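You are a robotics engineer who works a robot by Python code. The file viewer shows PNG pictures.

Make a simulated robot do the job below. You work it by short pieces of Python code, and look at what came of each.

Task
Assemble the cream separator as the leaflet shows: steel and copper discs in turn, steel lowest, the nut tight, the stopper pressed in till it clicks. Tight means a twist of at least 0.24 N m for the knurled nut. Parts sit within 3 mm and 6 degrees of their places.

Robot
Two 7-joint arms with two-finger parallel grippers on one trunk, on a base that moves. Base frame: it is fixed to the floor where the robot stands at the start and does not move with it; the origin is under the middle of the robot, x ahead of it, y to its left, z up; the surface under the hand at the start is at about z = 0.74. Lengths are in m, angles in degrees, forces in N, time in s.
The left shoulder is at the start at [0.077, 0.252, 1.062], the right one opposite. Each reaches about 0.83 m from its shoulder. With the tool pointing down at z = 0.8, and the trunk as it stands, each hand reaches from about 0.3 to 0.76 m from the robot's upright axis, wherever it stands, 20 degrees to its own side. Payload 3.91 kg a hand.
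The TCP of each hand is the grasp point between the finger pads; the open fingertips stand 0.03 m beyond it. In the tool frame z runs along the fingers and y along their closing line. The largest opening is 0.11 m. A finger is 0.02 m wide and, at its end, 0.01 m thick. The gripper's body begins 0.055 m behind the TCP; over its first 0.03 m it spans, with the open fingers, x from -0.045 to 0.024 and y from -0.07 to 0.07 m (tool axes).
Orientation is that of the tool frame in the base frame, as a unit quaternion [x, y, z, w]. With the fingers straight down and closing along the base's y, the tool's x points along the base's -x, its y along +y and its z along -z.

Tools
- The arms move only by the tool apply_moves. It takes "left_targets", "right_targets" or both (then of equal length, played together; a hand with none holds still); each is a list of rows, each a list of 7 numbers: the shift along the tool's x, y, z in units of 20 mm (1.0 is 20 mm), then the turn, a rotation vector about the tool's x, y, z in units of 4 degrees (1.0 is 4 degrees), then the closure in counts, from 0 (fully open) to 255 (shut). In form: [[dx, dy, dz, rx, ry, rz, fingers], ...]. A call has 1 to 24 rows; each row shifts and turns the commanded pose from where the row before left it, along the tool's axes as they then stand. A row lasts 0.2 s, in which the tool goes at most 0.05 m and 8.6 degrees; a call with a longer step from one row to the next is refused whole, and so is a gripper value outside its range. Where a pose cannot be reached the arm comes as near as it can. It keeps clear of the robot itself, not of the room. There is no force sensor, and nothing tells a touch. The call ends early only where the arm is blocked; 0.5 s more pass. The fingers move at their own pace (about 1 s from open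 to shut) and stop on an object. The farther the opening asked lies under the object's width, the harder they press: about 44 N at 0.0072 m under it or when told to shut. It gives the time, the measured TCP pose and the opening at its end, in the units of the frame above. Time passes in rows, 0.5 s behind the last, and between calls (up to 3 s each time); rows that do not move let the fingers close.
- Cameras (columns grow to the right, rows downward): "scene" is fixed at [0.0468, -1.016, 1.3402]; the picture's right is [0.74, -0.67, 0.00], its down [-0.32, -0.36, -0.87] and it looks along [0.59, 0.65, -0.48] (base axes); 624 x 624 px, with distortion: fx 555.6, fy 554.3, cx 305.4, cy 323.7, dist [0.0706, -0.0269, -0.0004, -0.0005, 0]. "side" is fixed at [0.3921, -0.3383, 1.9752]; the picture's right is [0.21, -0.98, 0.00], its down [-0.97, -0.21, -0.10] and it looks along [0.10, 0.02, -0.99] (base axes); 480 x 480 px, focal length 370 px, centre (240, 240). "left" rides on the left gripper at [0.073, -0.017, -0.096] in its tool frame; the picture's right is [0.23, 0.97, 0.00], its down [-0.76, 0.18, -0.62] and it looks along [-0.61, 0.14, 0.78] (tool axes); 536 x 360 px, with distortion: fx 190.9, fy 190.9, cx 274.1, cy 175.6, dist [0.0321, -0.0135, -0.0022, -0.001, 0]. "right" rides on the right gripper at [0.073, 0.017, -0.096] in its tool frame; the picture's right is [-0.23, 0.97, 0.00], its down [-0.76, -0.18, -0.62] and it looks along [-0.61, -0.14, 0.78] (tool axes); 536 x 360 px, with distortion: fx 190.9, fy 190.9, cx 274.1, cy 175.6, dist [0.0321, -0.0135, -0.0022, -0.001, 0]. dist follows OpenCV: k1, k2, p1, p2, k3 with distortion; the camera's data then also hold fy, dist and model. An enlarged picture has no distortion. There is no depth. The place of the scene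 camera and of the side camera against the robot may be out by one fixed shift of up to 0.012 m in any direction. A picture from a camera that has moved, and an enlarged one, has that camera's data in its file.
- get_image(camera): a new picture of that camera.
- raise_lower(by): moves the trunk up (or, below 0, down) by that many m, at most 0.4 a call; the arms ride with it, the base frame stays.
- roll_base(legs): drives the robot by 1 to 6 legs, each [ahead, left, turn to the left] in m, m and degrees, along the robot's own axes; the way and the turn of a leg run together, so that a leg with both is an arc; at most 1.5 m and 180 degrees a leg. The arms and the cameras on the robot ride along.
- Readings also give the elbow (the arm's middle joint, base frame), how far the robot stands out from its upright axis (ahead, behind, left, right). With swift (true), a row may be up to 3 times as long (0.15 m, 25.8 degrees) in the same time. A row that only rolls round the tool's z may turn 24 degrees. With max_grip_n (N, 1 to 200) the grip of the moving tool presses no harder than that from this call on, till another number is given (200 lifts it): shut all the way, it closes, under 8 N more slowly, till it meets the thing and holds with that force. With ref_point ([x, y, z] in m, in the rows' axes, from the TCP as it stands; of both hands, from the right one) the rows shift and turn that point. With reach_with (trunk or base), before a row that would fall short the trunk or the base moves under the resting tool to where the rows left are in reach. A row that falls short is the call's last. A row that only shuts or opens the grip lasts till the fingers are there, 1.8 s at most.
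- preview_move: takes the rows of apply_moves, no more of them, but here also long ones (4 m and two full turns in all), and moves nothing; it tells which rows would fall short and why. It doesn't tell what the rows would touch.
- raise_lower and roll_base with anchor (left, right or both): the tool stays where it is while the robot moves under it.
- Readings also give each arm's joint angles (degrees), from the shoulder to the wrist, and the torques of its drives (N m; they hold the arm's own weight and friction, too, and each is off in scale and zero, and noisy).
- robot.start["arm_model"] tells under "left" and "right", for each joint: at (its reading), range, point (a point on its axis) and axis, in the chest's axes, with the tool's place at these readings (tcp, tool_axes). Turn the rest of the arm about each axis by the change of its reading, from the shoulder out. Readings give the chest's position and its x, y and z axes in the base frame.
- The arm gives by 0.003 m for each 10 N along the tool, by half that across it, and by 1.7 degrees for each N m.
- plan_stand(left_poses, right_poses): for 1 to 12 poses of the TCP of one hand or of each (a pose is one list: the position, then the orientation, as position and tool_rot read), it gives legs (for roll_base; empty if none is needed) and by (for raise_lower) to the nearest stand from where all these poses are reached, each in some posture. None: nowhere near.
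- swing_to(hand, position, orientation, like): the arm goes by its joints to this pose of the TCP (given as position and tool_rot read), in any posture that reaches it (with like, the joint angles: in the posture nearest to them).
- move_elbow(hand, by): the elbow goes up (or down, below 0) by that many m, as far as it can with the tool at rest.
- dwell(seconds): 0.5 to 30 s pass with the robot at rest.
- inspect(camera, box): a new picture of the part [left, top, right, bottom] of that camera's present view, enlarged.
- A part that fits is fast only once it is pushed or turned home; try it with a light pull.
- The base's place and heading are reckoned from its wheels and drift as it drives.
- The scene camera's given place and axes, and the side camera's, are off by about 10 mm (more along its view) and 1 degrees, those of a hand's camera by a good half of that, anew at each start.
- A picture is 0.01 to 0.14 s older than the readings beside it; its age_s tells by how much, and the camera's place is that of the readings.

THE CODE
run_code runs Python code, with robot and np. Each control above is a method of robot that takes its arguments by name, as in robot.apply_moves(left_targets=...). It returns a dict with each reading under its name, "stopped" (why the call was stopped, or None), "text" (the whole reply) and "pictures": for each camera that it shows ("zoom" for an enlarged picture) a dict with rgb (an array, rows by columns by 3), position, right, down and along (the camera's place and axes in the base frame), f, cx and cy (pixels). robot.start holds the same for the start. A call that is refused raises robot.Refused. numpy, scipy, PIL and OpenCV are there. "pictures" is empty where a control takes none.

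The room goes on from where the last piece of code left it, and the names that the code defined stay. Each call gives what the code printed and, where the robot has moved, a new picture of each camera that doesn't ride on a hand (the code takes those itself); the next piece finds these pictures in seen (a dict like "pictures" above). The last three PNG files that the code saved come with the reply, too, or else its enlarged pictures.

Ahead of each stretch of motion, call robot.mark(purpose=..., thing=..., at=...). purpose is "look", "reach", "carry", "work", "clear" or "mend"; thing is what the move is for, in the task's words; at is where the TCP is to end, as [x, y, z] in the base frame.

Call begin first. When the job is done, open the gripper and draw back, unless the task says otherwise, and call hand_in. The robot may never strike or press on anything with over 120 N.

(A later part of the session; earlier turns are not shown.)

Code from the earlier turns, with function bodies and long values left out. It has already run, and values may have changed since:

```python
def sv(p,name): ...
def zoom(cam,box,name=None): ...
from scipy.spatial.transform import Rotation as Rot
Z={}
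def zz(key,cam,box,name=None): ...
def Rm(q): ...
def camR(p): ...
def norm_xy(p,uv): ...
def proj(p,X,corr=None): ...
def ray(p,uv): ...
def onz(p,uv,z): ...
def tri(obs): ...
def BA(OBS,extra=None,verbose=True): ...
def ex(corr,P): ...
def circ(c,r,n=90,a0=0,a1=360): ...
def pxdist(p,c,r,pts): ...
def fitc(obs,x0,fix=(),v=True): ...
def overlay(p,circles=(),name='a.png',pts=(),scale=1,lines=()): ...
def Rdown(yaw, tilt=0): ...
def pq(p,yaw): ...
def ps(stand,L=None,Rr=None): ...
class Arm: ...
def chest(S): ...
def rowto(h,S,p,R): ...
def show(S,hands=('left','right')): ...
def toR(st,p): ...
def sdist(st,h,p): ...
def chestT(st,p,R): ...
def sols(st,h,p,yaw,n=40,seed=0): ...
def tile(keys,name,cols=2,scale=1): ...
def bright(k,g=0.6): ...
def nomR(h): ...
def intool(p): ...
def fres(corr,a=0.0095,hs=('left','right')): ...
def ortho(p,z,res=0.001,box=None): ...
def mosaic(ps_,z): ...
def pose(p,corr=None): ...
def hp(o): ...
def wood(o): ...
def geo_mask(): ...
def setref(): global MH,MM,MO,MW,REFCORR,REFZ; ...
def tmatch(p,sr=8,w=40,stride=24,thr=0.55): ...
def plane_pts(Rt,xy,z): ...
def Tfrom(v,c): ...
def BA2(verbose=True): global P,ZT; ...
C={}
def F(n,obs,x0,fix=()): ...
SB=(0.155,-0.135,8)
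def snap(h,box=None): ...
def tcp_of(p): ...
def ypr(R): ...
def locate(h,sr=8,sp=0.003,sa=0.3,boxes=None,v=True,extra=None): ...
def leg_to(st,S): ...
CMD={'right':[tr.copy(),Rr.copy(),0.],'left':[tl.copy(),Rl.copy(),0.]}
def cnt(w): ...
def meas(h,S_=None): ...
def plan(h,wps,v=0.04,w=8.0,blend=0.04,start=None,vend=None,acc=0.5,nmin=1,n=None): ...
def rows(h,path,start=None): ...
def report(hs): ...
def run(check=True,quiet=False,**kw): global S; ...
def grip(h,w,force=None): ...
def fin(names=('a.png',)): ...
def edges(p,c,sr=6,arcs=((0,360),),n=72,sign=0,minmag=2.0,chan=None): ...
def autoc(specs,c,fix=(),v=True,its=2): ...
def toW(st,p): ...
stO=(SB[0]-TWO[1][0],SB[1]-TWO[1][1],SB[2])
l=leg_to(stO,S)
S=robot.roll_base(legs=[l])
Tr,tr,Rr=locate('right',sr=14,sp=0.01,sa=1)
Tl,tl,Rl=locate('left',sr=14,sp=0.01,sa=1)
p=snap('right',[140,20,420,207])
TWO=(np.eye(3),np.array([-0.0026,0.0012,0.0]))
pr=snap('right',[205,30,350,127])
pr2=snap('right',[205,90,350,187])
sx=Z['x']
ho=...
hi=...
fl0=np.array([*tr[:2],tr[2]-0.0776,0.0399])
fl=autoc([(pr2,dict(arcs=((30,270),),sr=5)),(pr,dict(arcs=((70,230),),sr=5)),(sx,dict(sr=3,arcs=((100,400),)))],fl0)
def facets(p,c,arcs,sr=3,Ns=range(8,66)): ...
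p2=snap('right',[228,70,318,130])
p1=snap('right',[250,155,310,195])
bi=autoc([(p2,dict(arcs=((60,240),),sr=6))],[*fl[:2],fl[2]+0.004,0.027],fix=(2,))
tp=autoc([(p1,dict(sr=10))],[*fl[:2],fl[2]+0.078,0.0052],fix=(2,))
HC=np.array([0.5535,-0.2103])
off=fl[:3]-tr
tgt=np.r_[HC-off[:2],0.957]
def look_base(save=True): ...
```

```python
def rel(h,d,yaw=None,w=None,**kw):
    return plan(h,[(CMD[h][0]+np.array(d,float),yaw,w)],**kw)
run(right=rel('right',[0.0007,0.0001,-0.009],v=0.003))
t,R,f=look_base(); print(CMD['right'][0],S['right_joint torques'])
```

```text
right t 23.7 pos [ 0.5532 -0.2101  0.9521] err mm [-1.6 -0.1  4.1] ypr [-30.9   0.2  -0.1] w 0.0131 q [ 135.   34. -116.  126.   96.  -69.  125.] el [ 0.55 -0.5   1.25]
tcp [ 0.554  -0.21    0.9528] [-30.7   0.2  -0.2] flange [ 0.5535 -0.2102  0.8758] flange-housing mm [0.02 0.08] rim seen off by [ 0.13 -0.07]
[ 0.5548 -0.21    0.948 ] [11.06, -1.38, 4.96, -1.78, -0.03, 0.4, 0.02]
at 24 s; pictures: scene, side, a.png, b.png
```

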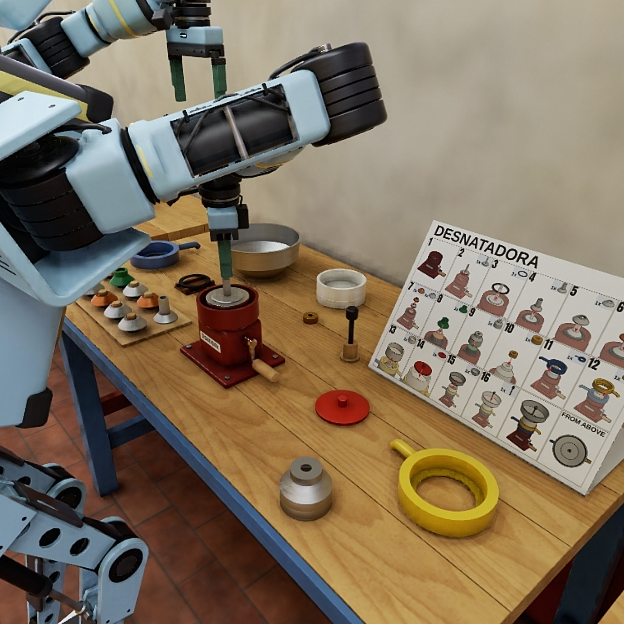

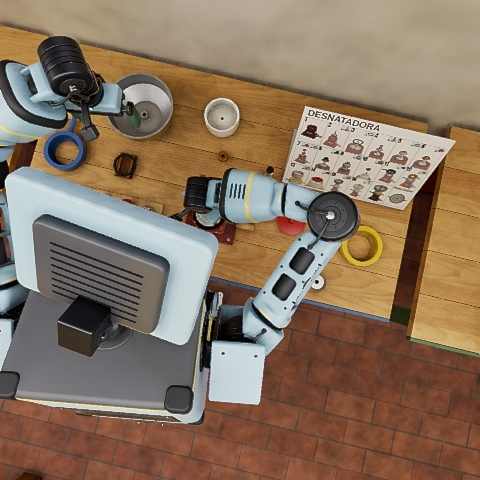

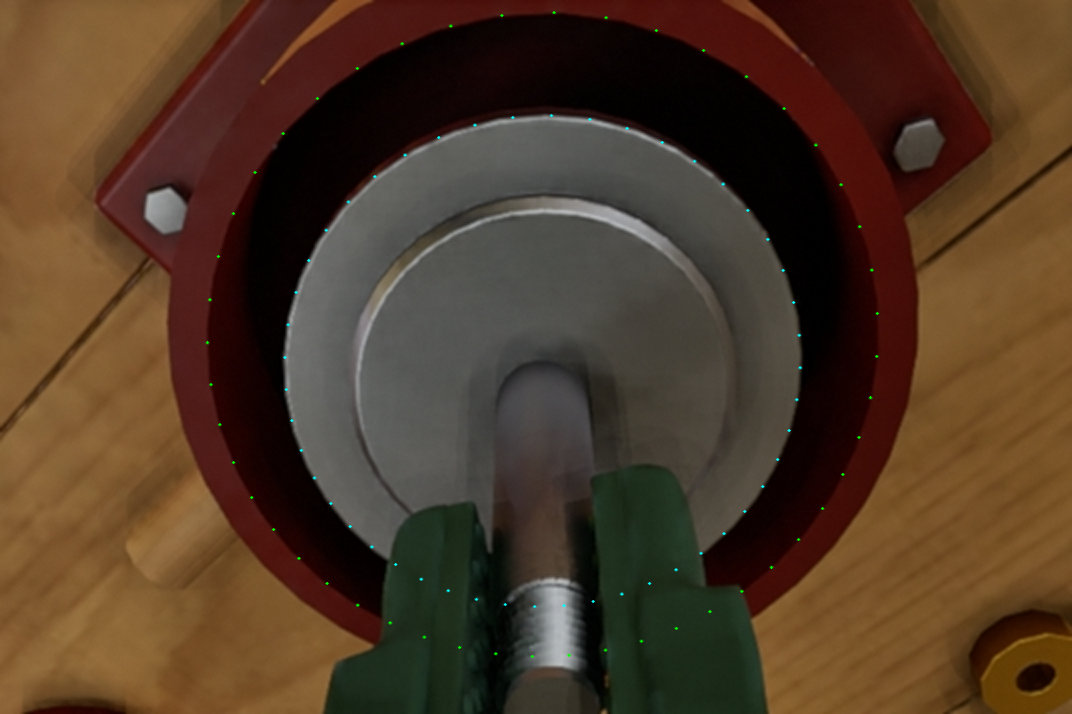

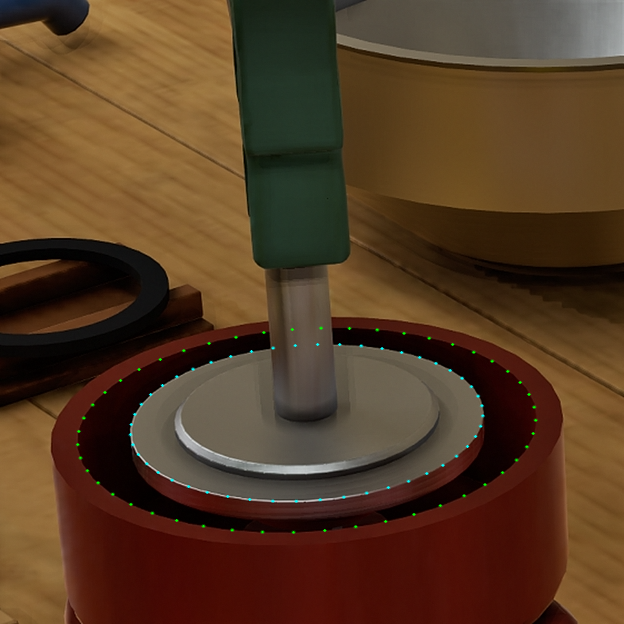

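```python
robot.mark(purpose='work',thing='bowl base onto the square drive',at=[*map(float,HC),0.941])
def Rz(a): return Rot.from_euler('z',a,degrees=True).as_matrix()
def turn_about(h,c,deg,n,dz=0.0,start=None):
    p,R,g=start or CMD[h]; c=np.r_[c[:2],0]
    return [(c+Rz(deg*k/n)@(p-c)+[0,0,dz*k/n],Rz(deg*k/n)@R,g) for k in range(1,n+1)]
cc=CMD['right'][0]+off
for i in range(7):
    run(right=turn_about('right',cc,15,5),quiet=True); off=Rz(15)@off
    p,R=meas('right'); print(i,'cmd yaw',round(ypr(CMD['right'][1])[0],1),'yaw',round(ypr(R)[0],1),'z',p[2],S['right_joint torques'])
    if p[2]<0.9497: break
t,R,f=look_base()
```

```text
0 cmd yaw -15.7 yaw -15.7 z 0.952 [12.49, -0.4, 4.45, -1.44, -0.03, 0.23, -0.02]
1 cmd yaw -0.7 yaw -0.6 z 0.9534 [11.13, -0.9, 4.48, -1.71, 0.01, 0.3, 0.0]
2 cmd yaw 14.3 yaw 14.0 z 0.952 [11.24, -0.11, 4.35, -1.61, -0.15, 0.17, 0.0]
3 cmd yaw 29.4 yaw 29.3 z 0.9526 [12.17, -0.63, 4.67, -1.97, -0.08, -0.35, 0.01]
4 cmd yaw 44.3 yaw 44.2 z 0.9468 [15.83, 0.77, 7.83, -2.06, -0.07, -0.62, 0.12]
tcp [ 0.5531 -0.2112  0.9487] [44.2  0.2  0.3] flange [ 0.5532 -0.2111  0.8719] flange-housing mm [-0.26 -0.81] rim seen off by [-0.03 -0.02]
at 31 s; pictures: scene, side, a.png, b.png
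```

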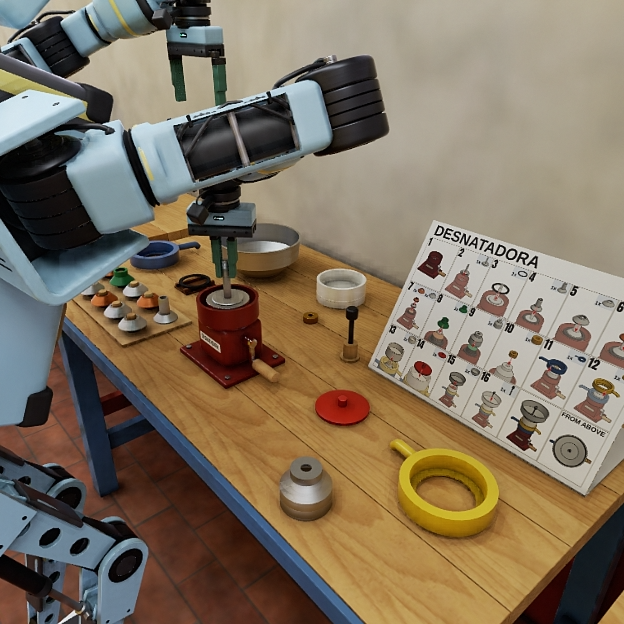

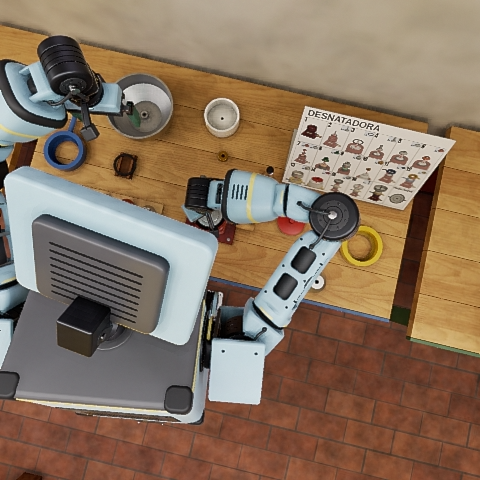

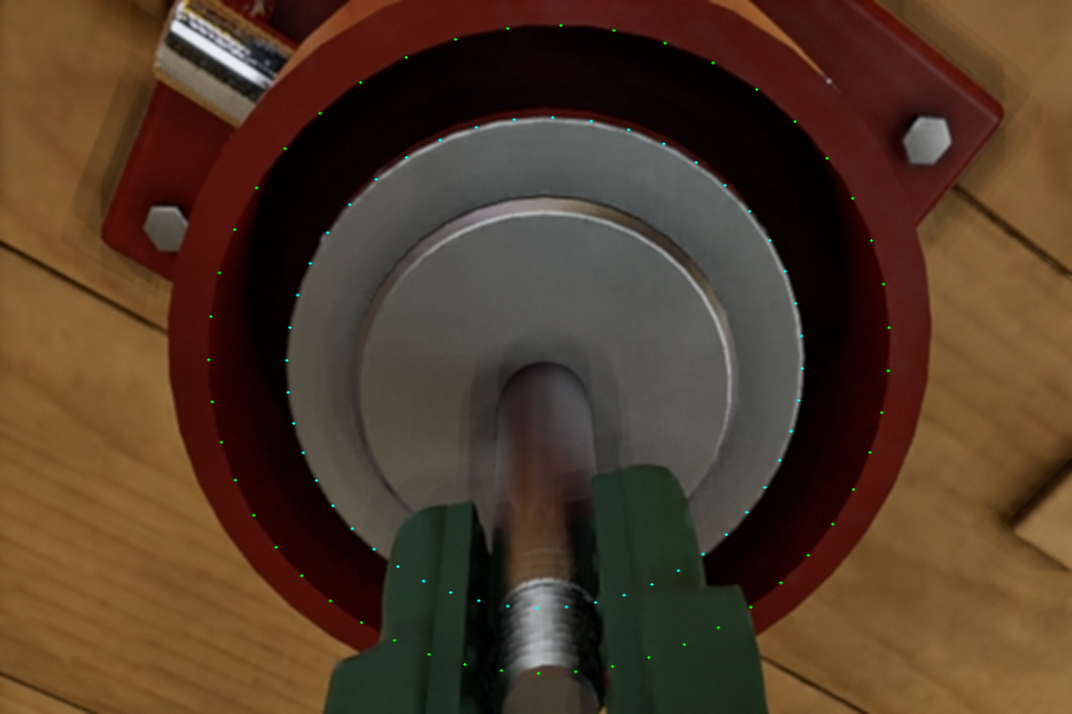

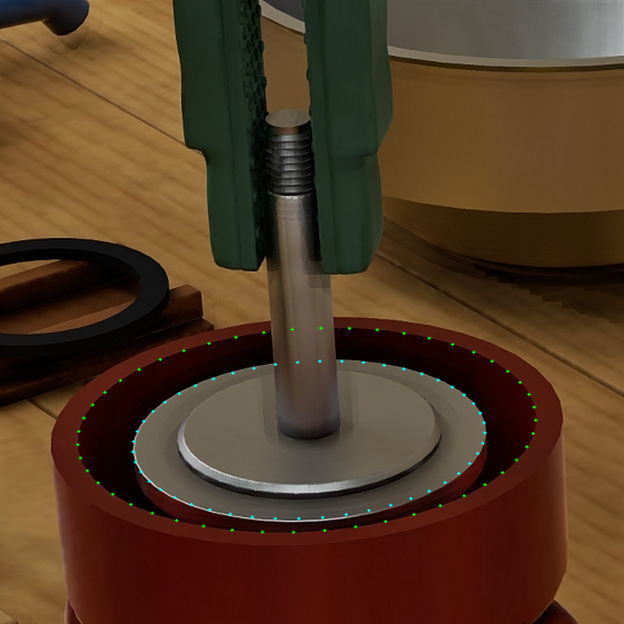

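```python
run(right=rel('right',[0.0002,0.0006,-0.013],v=0.003))
t,R,f=look_base(); print(CMD['right'][0],S['right_joint torques'])
```

```text
right t 32.0 pos [ 0.5527 -0.2089  0.9412] err mm [-1.7  0.1  6.2] ypr [44.2  0.1 -0.1] w 0.0131 q [ 132.   34. -116.  125.   94.  -69.   51.] el [ 0.56 -0.5   1.24]
tcp [ 0.5533 -0.2102  0.9425] [44.2  0.3 -0.1] flange [ 0.5534 -0.2109  0.8656] flange-housing mm [-0.11 -0.55] rim seen off by [-0.03 -0.1 ]
[ 0.5544 -0.209   0.935 ] [10.75, -0.52, 3.58, -1.6, -0.17, 0.44, -0.03]
at 32 s; pictures: scene, side, a.png, b.png
```

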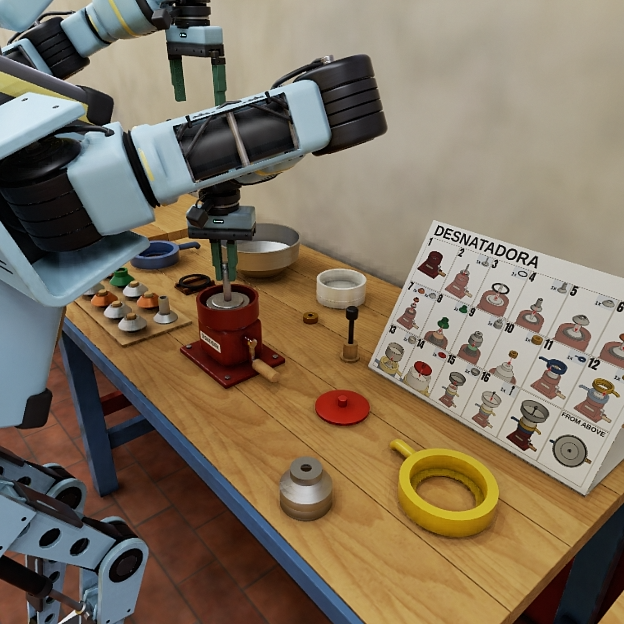

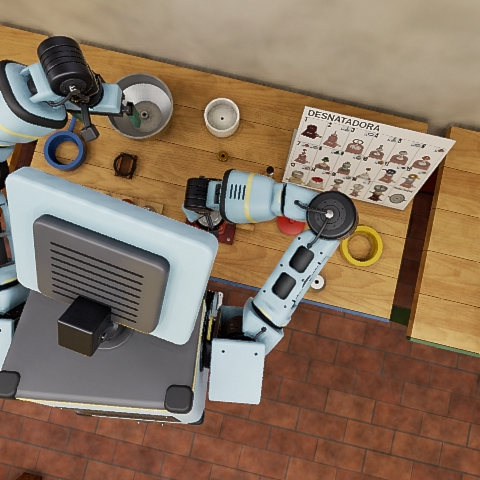

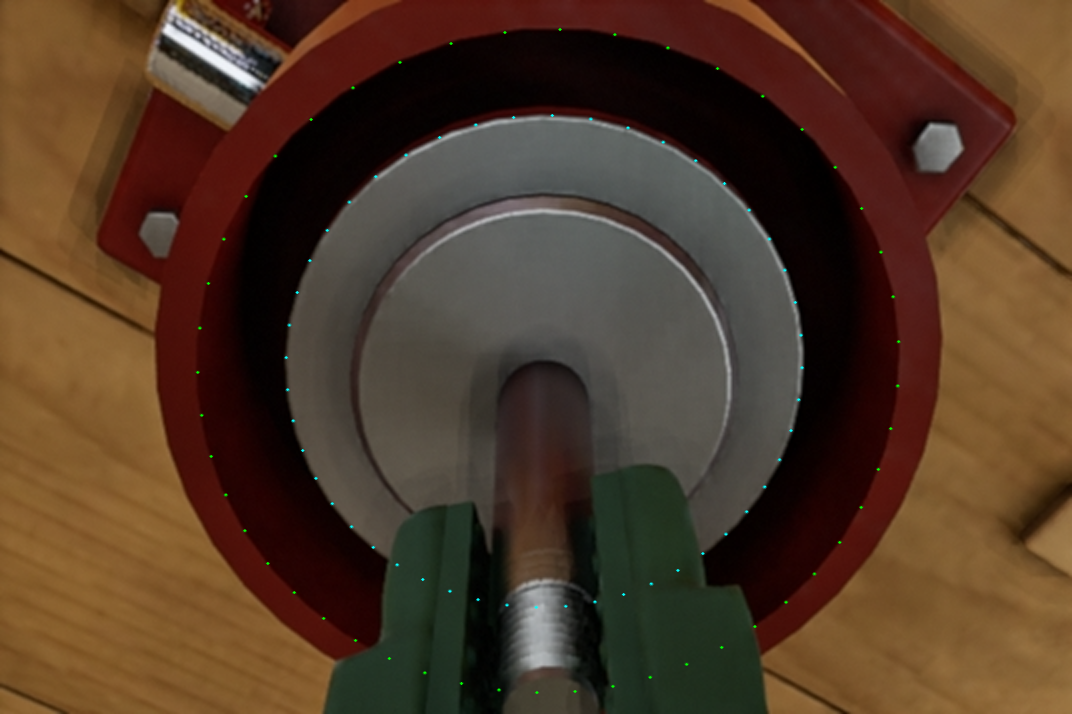

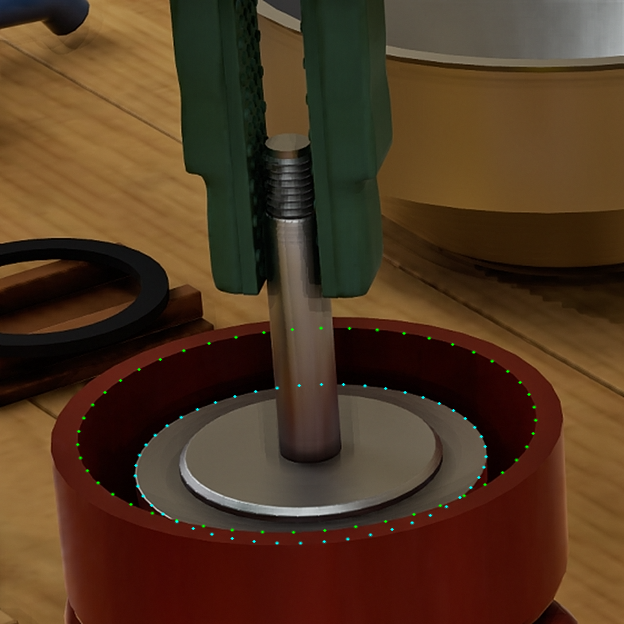

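```python
col=autoc([(Z['S10'],dict(sr=14,arcs=((-10,25),(95,135)))),(Z['T7'],dict(sr=5)),(Z['L1'],dict(sr=4)),(Z['L21'],dict(sr=4)),(Z['R21'],dict(sr=3)),(Z['R1'],dict(sr=3))],[*HC,0.846,0.0178])
col2=autoc([(Z['S10'],dict(sr=14,arcs=((-10,25),(95,135))))],[*HC,0.846,col[3]],fix=(0,1,3))
print('tip top',onz(Z['S10'],(321,304),0.8583),onz(Z['S10'],(321,304),0.86))
overlay('S10',[col,col2,C['hi']],'a.png',pts=[[*HC,0.8583],[*HC,0.86]]); overlay('L1',[col,col2],'b.png',scale=2)
```

```text
[ 0.5532 -0.2104  0.8454  0.0177] rms 0.71
[ 0.5535 -0.2103  0.8456  0.0177] rms 0.49
tip top [ 0.5538 -0.2103  0.8583] [ 0.552  -0.2131  0.86  ]
at 32 s; pictures: a.png, b.png
```

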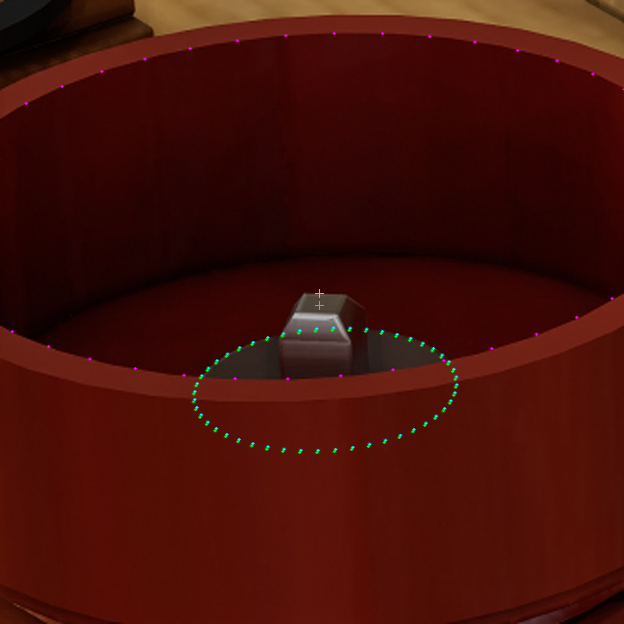

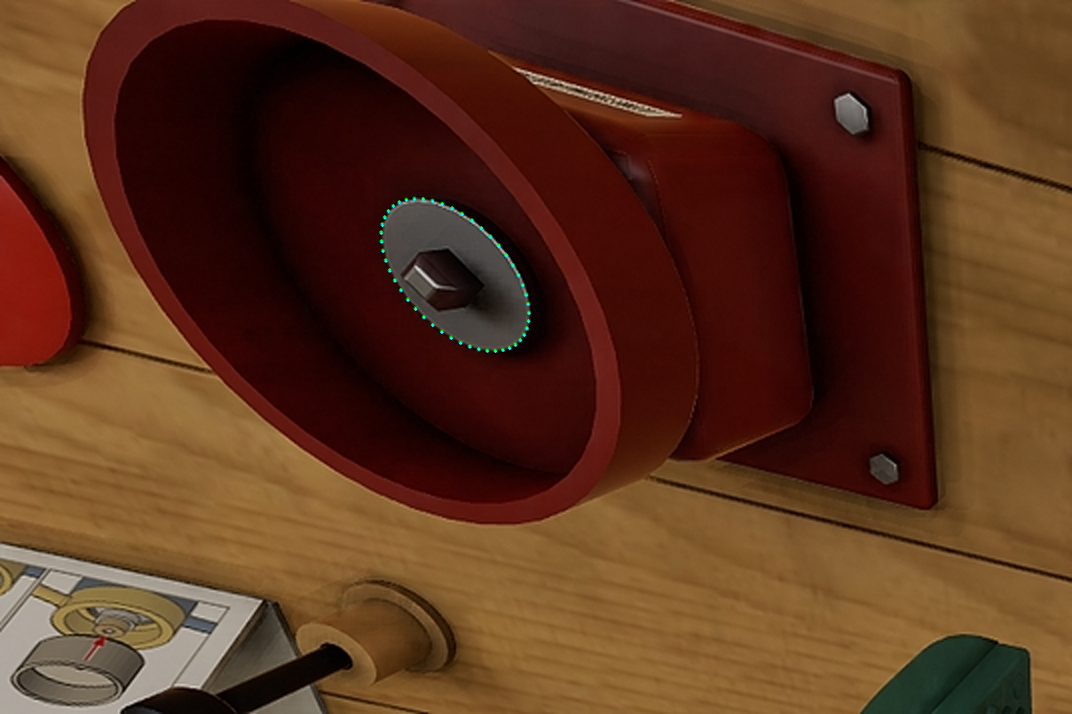

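```python
robot.mark(purpose='clear',thing='bowl base with spindle',at=[0.57,-0.5,1.02])
p0,R0,g0=CMD['right']
pa=[(p0+[0,0,0.004],R0,255.),(p0+[0,0,0.006],R0,cnt(0.03)),(p0+[0,0,0.007],R0,cnt(0.05)),(p0+[0,0,0.008],R0,cnt(0.06))]
pa+=plan('right',[((*HC,1.02),None,0.09),((0.57,-0.50,1.02),0,0.10)],start=pa[-1],blend=0.035)
run(right=pa)
RG=np.array([0.6684,0.116])
robot.mark(purpose='reach',thing='rubber ring',at=[*map(float,RG),0.783])
run(left=plan('left',[((*RG,0.93),0,0.1),((*RG,0.83),0,0.095)],blend=0.06))
T,t,R=locate('left')
p=snap('left',[190,60,370,180]); p['T']=T; Z['rg']=p; overlay(p,[C['ro'],C['ri']],'a.png',scale=2)
zz('x','scene',[168,255,224,311],'b.png'); zz('base0','scene',[190,245,266,321],'c.png')
```

```text
right t 36.0 pos [ 0.5692 -0.5007  1.0182] err mm [-0.8 -0.7 -1.8] ypr [-0.   0.2 -0.1] w 0.1002 q [ 146.   88. -114.  125.   95.  -96.   45.] el [ 0.33 -0.7   1.18]
left t 39.1 pos [0.6663 0.1175 0.8297] err mm [-2.1  1.5 -0.3] ypr [ 0.2  0.2 -0.1] w 0.0952 q [ 103.   33.  -97.   86.  -99.   76. -132.] el [0.45 0.31 1.1 ]
locate left n 24 med 0.26 d [ 0.6 -2.3  0.4] [-0.12 -0.1  -0.14] tcpW [0.6669 0.1138 0.8325] [ 0.03  0.33 -0.09] tcpO [0.6686 0.1153 0.832 ]
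x (624, 624, 3) 6197.7 1527.3 765.4
base0 (624, 624, 3) 4560.5 945.6 645.9
at 39 s; pictures: scene, side, a.png, b.png, c.png
```

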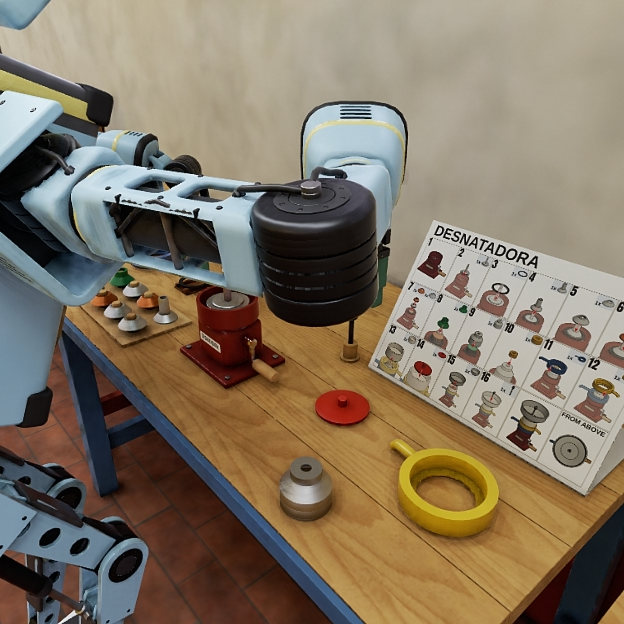

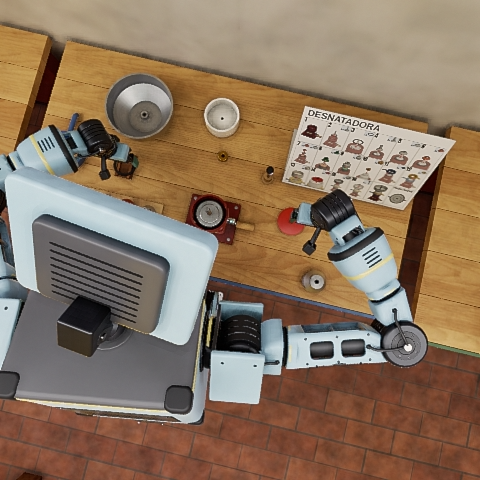

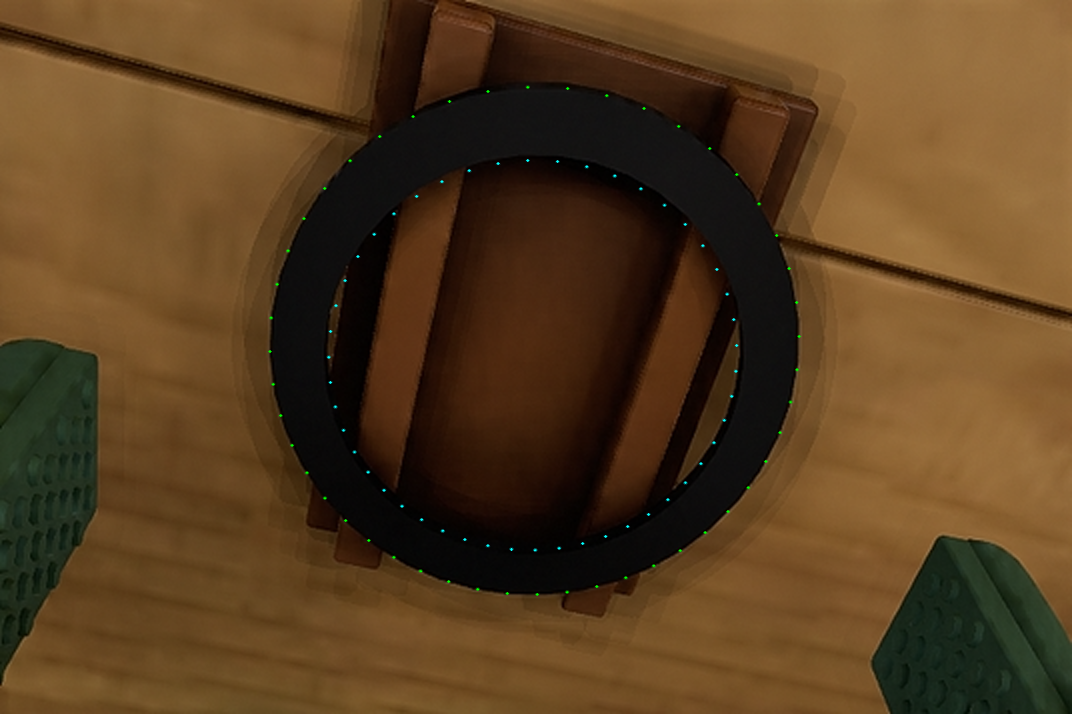

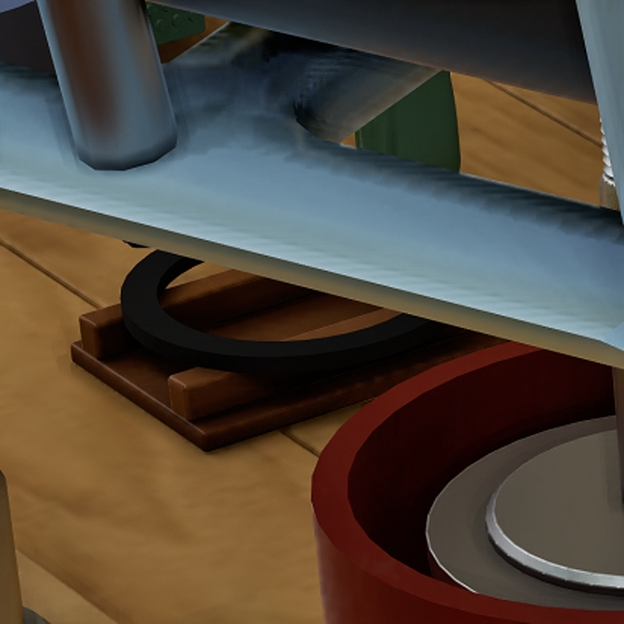

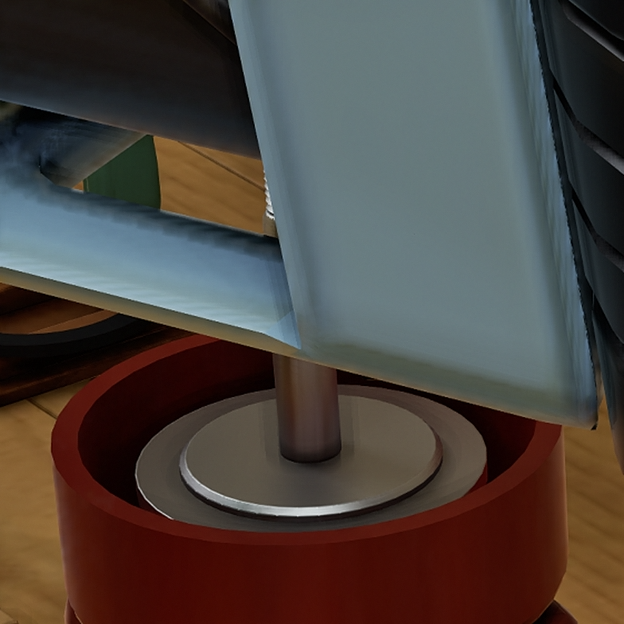

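```python
robot.mark(purpose='look',thing='keep the housing in the scene camera view',at=[0.57,-0.5,1.02])
S=robot.move_elbow(hand='right',by=0.11); report(['right','left'])
T,t,R=locate('left')
p=snap('left',[190,60,370,180]); p['T']=T; Z['rg']=p
sx=zz('x','scene',[168,255,224,311])
ri=autoc([(bright(p),dict(sr=4)),(bright(sx),dict(sr=4,arcs=((150,330),)))],C['ri'])
ro=autoc([(bright(p),dict(sr=4,arcs=((-120,120),))),(bright(sx),dict(sr=4,arcs=((-20,140),))),(bright('T1'),dict(sr=3,arcs=((-90,160),)))],C['ro'])
ro2=autoc([(bright(p),dict(sr=4,arcs=((-120,120),)))],ro,fix=(3,))
overlay(bright(p),[ro,ri],'a.png',scale=2); overlay(bright(sx),[ro,ri,ro-[0,0,0.004,0]],'b.png')
print('ring in tool',R.T@(ro[:3]-t),R.T@(ro2[:3]-t))
```

```text
right t 40.3 pos [ 0.5693 -0.5004  1.0179] err mm [-0.7 -0.4 -2.1] ypr [-0.   0.2 -0.1] w 0.1002 q [ 146.   88. -114.  125.   95.  -95.   46.] el [ 0.33 -0.7   1.18]
left t 40.3 pos [0.6665 0.1174 0.8293] err mm [-1.9  1.4 -0.7] ypr [ 0.2  0.2 -0.1] w 0.0952 q [ 102.   32.  -97.   86.  -99.   76. -132.] el [0.45 0.31 1.1 ]
locate left n 25 med 0.29 d [ 0.6 -2.   0.3] [-0.17 -0.07 -0.18] tcpW [0.667  0.1139 0.8319] [ 0.    0.27 -0.13] tcpO [0.6689 0.1151 0.8316]
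x (624, 624, 3) 6197.7 1527.3 765.4
[0.6683 0.1159 0.758  0.0302] rms 1.23
[0.6684 0.116  0.7579 0.0383] rms 0.69
[0.6685 0.116  0.7577 0.0383] rms 0.2
ring in tool [-0.0011  0.0023  0.0739] [-0.0012  0.0023  0.0741]
at 40 s; pictures: scene, side, a.png, b.png
```

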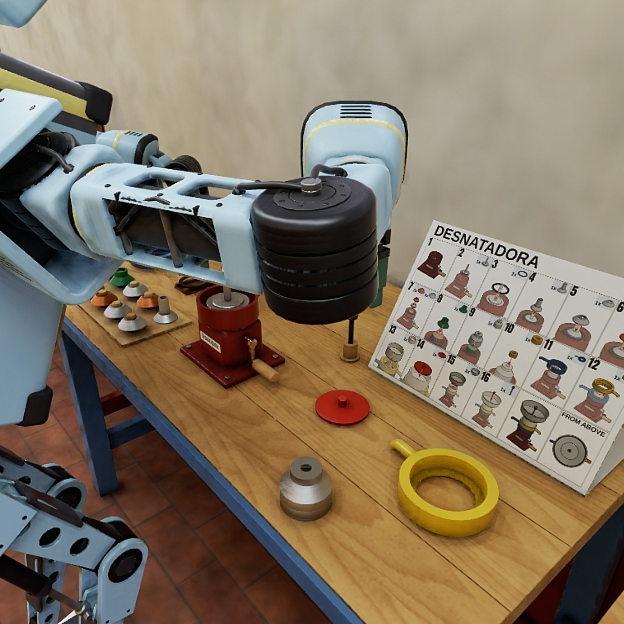

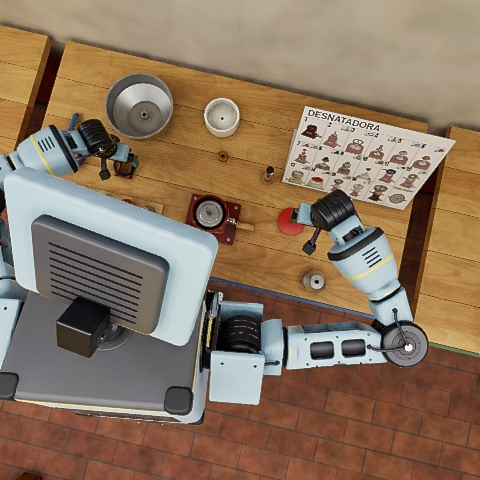

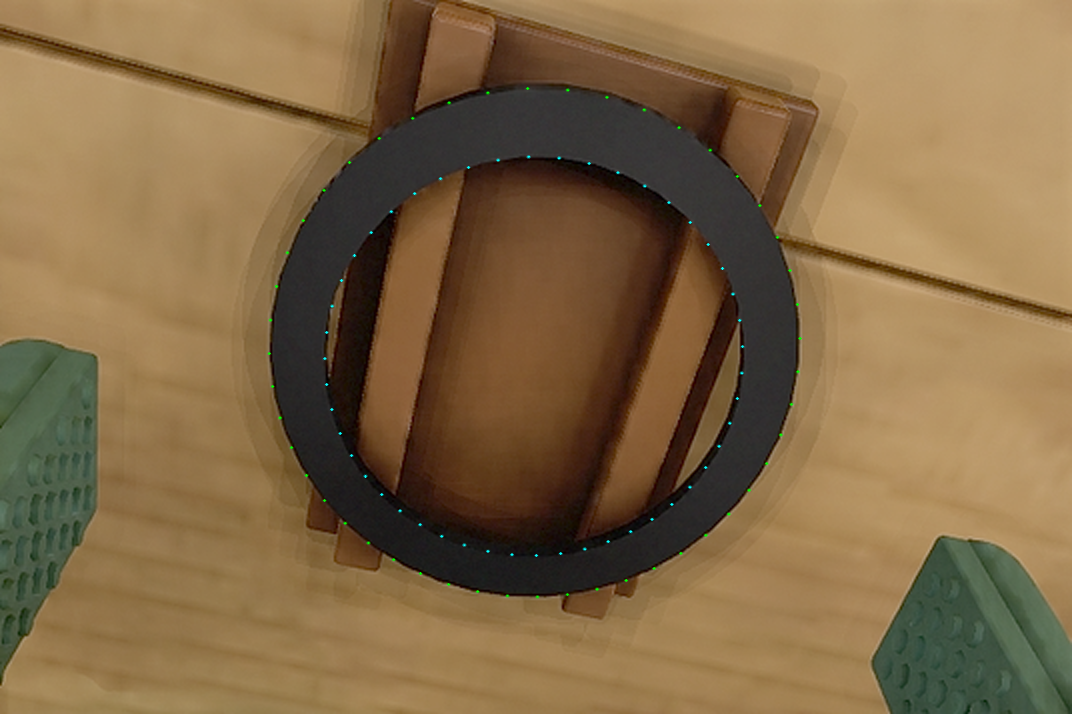

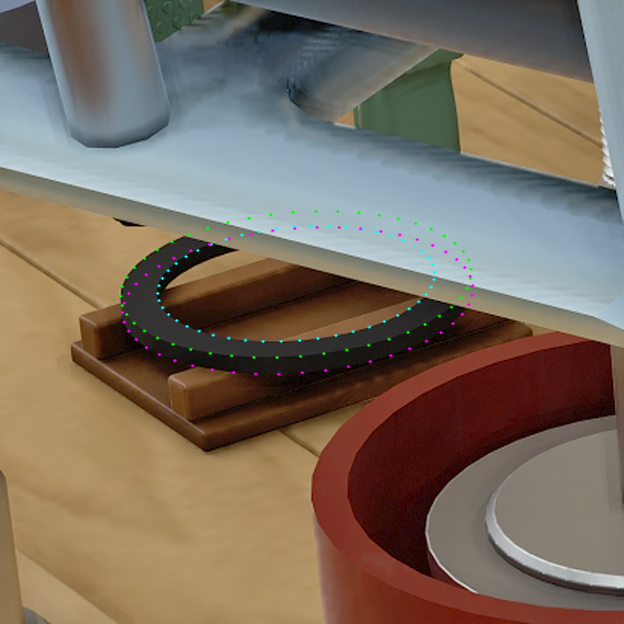

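```python
print(S['text'][:200], S['stopped'])
C['ro']=ro; C['ri']=ri
CMD['left'][0]=t.copy(); CMD['left'][0][2]=0.8315
robot.mark(purpose='reach',thing='rubber ring',at=[0.6684,0.116,0.783])
pl=plan('left',[((0.6684,0.116,0.80),0,0.09),((0.6684,0.116,0.7835),0,0.088)],v=0.012,blend=0.008)
pr=plan('right',[((0.72,-0.39,1.08),30,0.10)])
print(len(pl),len(pr)); run(left=pl,right=pr)
T,t,R=locate('left')
p=snap('left',[160,60,400,220]); p['T']=T; Z['rg']=p
sx=zz('x','scene',[165,245,225,305])
ro2=autoc([(bright(p),dict(sr=4,arcs=((-50,50),)))],ro,fix=(2,3))
overlay(bright(p),[ro,ri],'a.png',scale=2)
tips=[t+R@np.array([sx_*0.0093,sy*S['left_grip_width']/2,0.03]) for sx_ in(1,-1) for sy in(1,-1)]
overlay(bright(sx),[ro,ri,ro-[0,0,0.004,0]],'b.png',pts=tips)
print('ring in tool',R.T@(ro[:3]-t),R.T@(ro2[:3]-t))
```

```text
t: 40.3
left_position: [0.6691, 0.1162, 0.8293]
left_tool_rot: [-0.002, 1.0, -0.001, 0.002]
left_grip_width: 0.0952
left_joint angles: [102.2, 32.4, -97.4, 86.1, -99.4, 75.6, -132.1]
left_joint torque None
7 8
left t 42.5 pos [0.6685 0.1185 0.7829] err mm [ 0.1  2.5 -0.6] ypr [ 0.3  0.2 -0.1] w 0.0878 q [  98.   30.  -99.   81. -102.   71. -134.] el [0.45 0.3  1.08]
right t 42.5 pos [ 0.7194 -0.3905  1.0771] err mm [-0.6 -0.5 -2.9] ypr [30.1 -0.2 -0.1] w 0.1002 q [ 141.   52. -110.   93.  106.  -91.   16.] el [ 0.49 -0.59  1.26]
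locate left n 4 med 0.19 d [ 1.4 -2.   0.5] [-0.02 -0.02 -0.07] tcpW [0.6698 0.1163 0.7835] [ 0.14  0.18 -0.19] tcpO [0.671  0.1172 0.783 ]
x (624, 624, 3) 5777.8 1455.1 817.5
[0.6679 0.1156 0.7579 0.0383] rms 0.18
ring in tool [ 0.0015 -0.0002  0.0256] [ 0.002  -0.0006  0.0256]
at 43 s; pictures: scene, side, a.png, b.png
```

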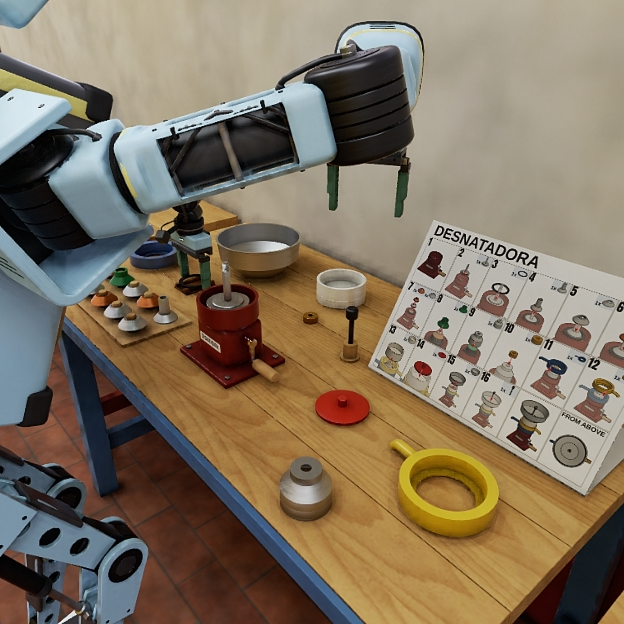

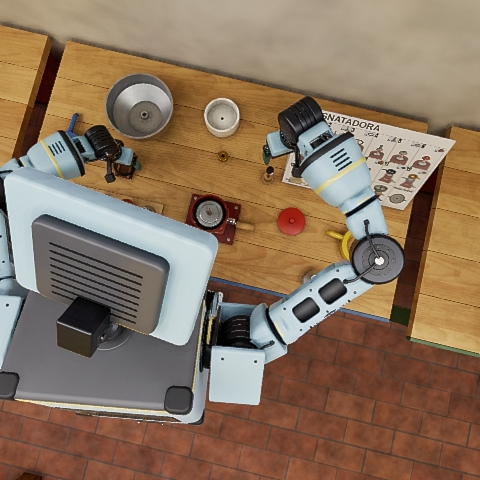

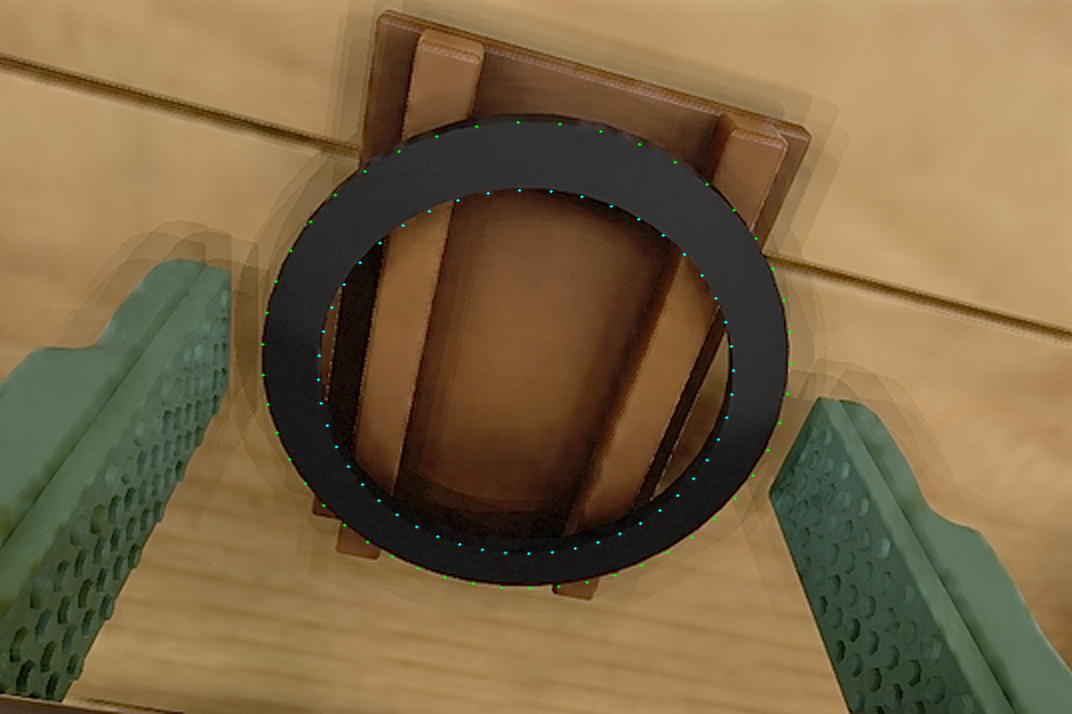

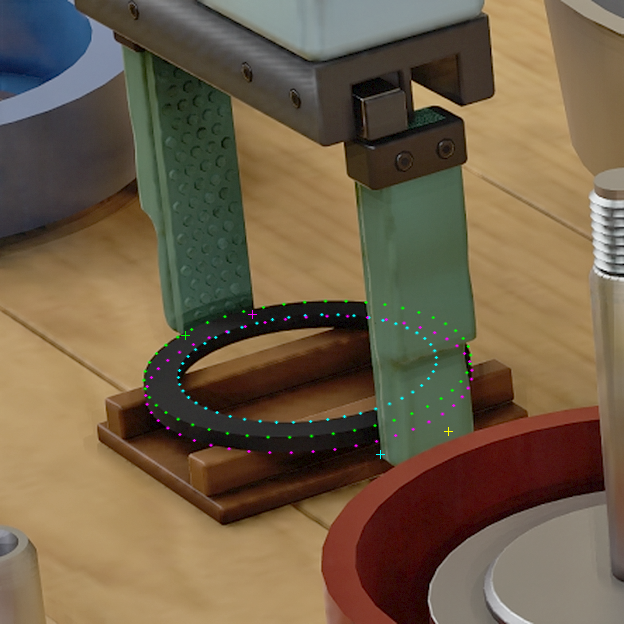

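```python
grip('left',0.0,force=15)
robot.mark(purpose='carry',thing='rubber ring',at=[*map(float,HC),0.896])
YL=-35
offr=Rdown(YL)@np.array([0.002,0,0]); tg=HC-offr[:2]
pa=plan('left',[((0.6684,0.116,0.90),0,None),((0.62,-0.03,1.0),-18,None),((*tg,1.0),YL,None),((*tg,0.915),YL,None)],blend=[0.05,0.06,0.02],v=0.035)
print(len(pa), min(np.hypot(*(p[:2]-HC)) for p,_,_ in pa if p[2]<0.975 and np.hypot(*(p[:2]-HC))>0.01))
run(left=pa)
T,t,R=locate('left')
p=snap('left',[160,40,400,200]); p['T']=T; Z['cur']=p
sx=zz('x','scene',[190,245,266,321])
ro2=autoc([(bright(p),dict(sr=8,arcs=((YL-50,YL+50),))),(bright(sx),dict(sr=6,arcs=((110,190),(290,360))))],[*(t+R@[0.002,0,0.0256]),0.0383],fix=(3,))
ri2=autoc([(bright(p),dict(sr=8,arcs=((YL+110,YL+250),))),(bright(sx),dict(sr=4,arcs=((150,200),(280,330))))],[*ro2[:3],0.0302],fix=(2,3))
overlay(bright(p),[ro2,ri2,C['hi']],'a.png',scale=2); overlay(bright(sx),[ro2,ri2,C['hi']],'b.png')
print('ring in tool',R.T@(ro2[:3]-t),'ring-housing',(ro2[:2]-HC)*1e3,(ri2[:2]-HC)*1e3)
```

```text
left t 43.9 pos [0.6685 0.1185 0.7829] err mm [ 0.1  2.5 -0.6] ypr [ 0.3  0.2 -0.1] w 0.0764 q [  98.   30.  -99.   81. -102.   71. -134.] el [0.45 0.3  1.08]
19 0.23594363950764546
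left t 48.2 pos [ 0.5573 -0.208   0.9133] err mm [ 2.2  3.4 -1.7] ypr [-34.6   0.3   0.2] w 0.0764 q [ 110.   -8.  -96.   87.  -94.   84. -128.] el [0.51 0.09 1.14]
locate left n 114 med 0.2 d [0.4 1.9 1.9] [-0.11  0.01 -0.17] tcpW [ 0.5576 -0.2081  0.9153] [-34.79   0.28   0.04] tcpO [ 0.5598 -0.2108  0.9134]
x (624, 624, 3) 4560.5 945.6 645.9
[ 0.5567 -0.2071  0.8896  0.0383] rms 1.12
[ 0.5563 -0.2074  0.8896  0.0302] rms 0.82
ring in tool [0.0014 0.0002 0.0258] ring-housing [3.1986 3.156 ] [2.8169 2.8619]
at 48 s; pictures: scene, side, a.png, b.png
```

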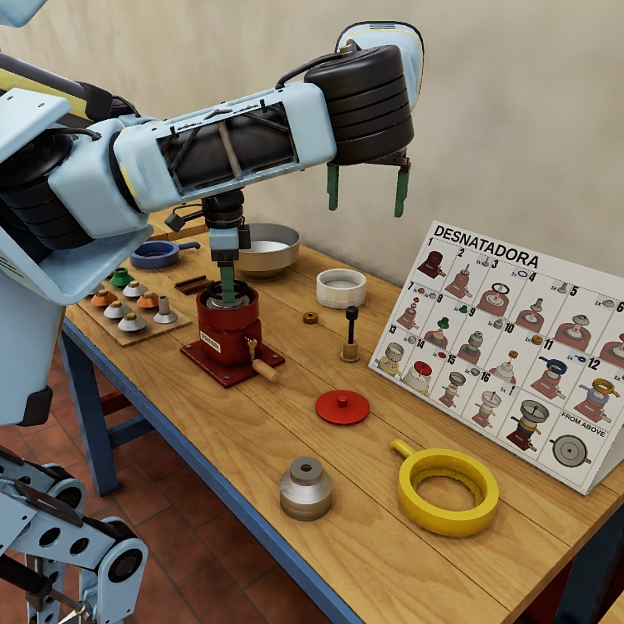

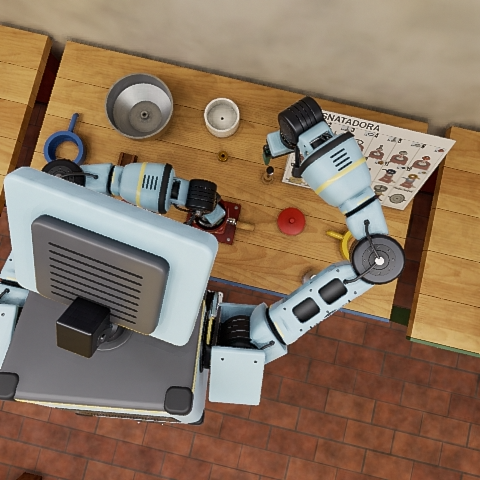

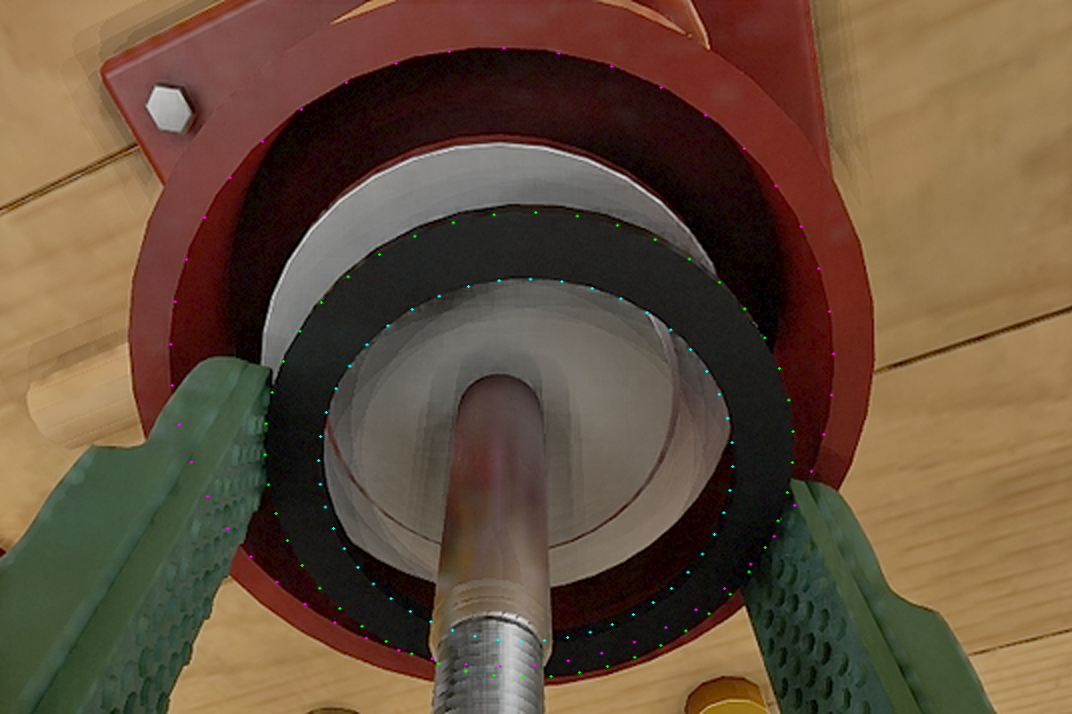

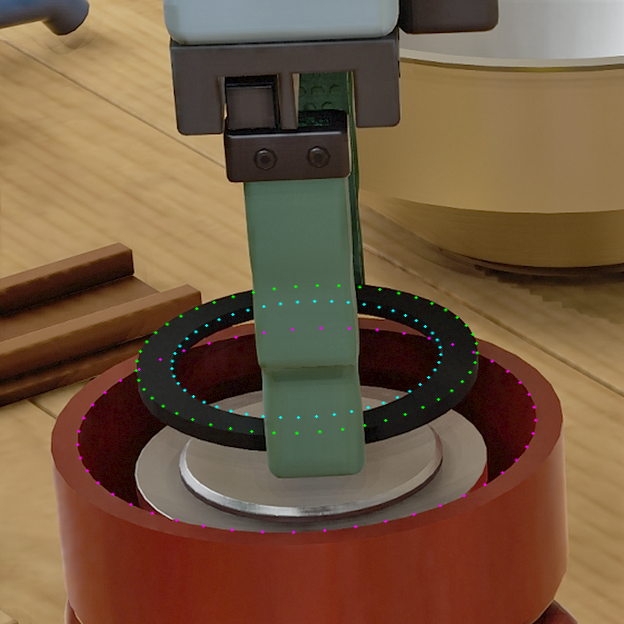

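```python
FL=autoc([(p,dict(sr=4,arcs=((YL+120,YL+250),))),(sx,dict(sr=3,arcs=((140,195),(295,325))))],[*HC,0.8656,0.0397],fix=(3,))
d=np.r_[FL[:2]-(ro2[:2]+ri2[:2])/2,0]; print(d)
c0=CMD['left'][0]
run(left=plan('left',[(c0+d+[0,0,-0.004],None,None),(c0+d+[0,0,-0.0145],None,None)],v=0.006,blend=0.004))
def look_ring():
    T,t,R=locate('left')
    p=snap('left',[160,40,400,200]); p['T']=T; Z['cur']=p
    sx=zz('x','scene',[190,255,266,331])
    ro2=autoc([(bright(p),dict(sr=4,arcs=((YL+130,YL+230),))),(bright(sx),dict(sr=4,arcs=((110,150),(320,360))))],[*(t+R@[0.0014,0,0.0258]),0.0383],fix=(2,3))
    ri2=autoc([(bright(p),dict(sr=5,arcs=((YL+100,YL+260),))),(bright(sx),dict(sr=4,arcs=((150,200),(280,330))))],[*(t+R@[0.0014,0,0.0258]),0.0302],fix=(3,))
    overlay(bright(p),[ri2,FL,C['hi']],'a.png',scale=2); overlay(bright(sx),[ri2,C['hi']],'b.png')
    print('ring-housing',(ri2[:2]-FL[:2])*1e3,ri2[2])
look_ring()
```

```text
[ 0.5535 -0.2106  0.8653  0.0397] rms 0.49
[-0.003  -0.0034  0.    ]
left t 49.4 pos [ 0.5526 -0.2108  0.8994] err mm [ 0.4  4.  -1.1] ypr [-34.4   0.4   0. ] w 0.0764 q [ 109.   -8.  -98.   86.  -95.   83. -127.] el [0.51 0.09 1.13]
locate left n 102 med 0.19 d [1.2 0.3 1.3] [ 0.04  0.02 -0.33] tcpW [ 0.5547 -0.2115  0.9009] [-34.75   0.29   0.03] tcpO [ 0.5562 -0.2127  0.8997]
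x (624, 624, 3) 4560.5 945.6 563.8
[ 0.5531 -0.2105  0.8751  0.0383] rms 1.43
[ 0.5537 -0.2106  0.8748  0.0302] rms 0.97
ring-housing [0.1592 0.0202] 0.8747811994036583
at 49 s; pictures: scene, side, a.png, b.png
```

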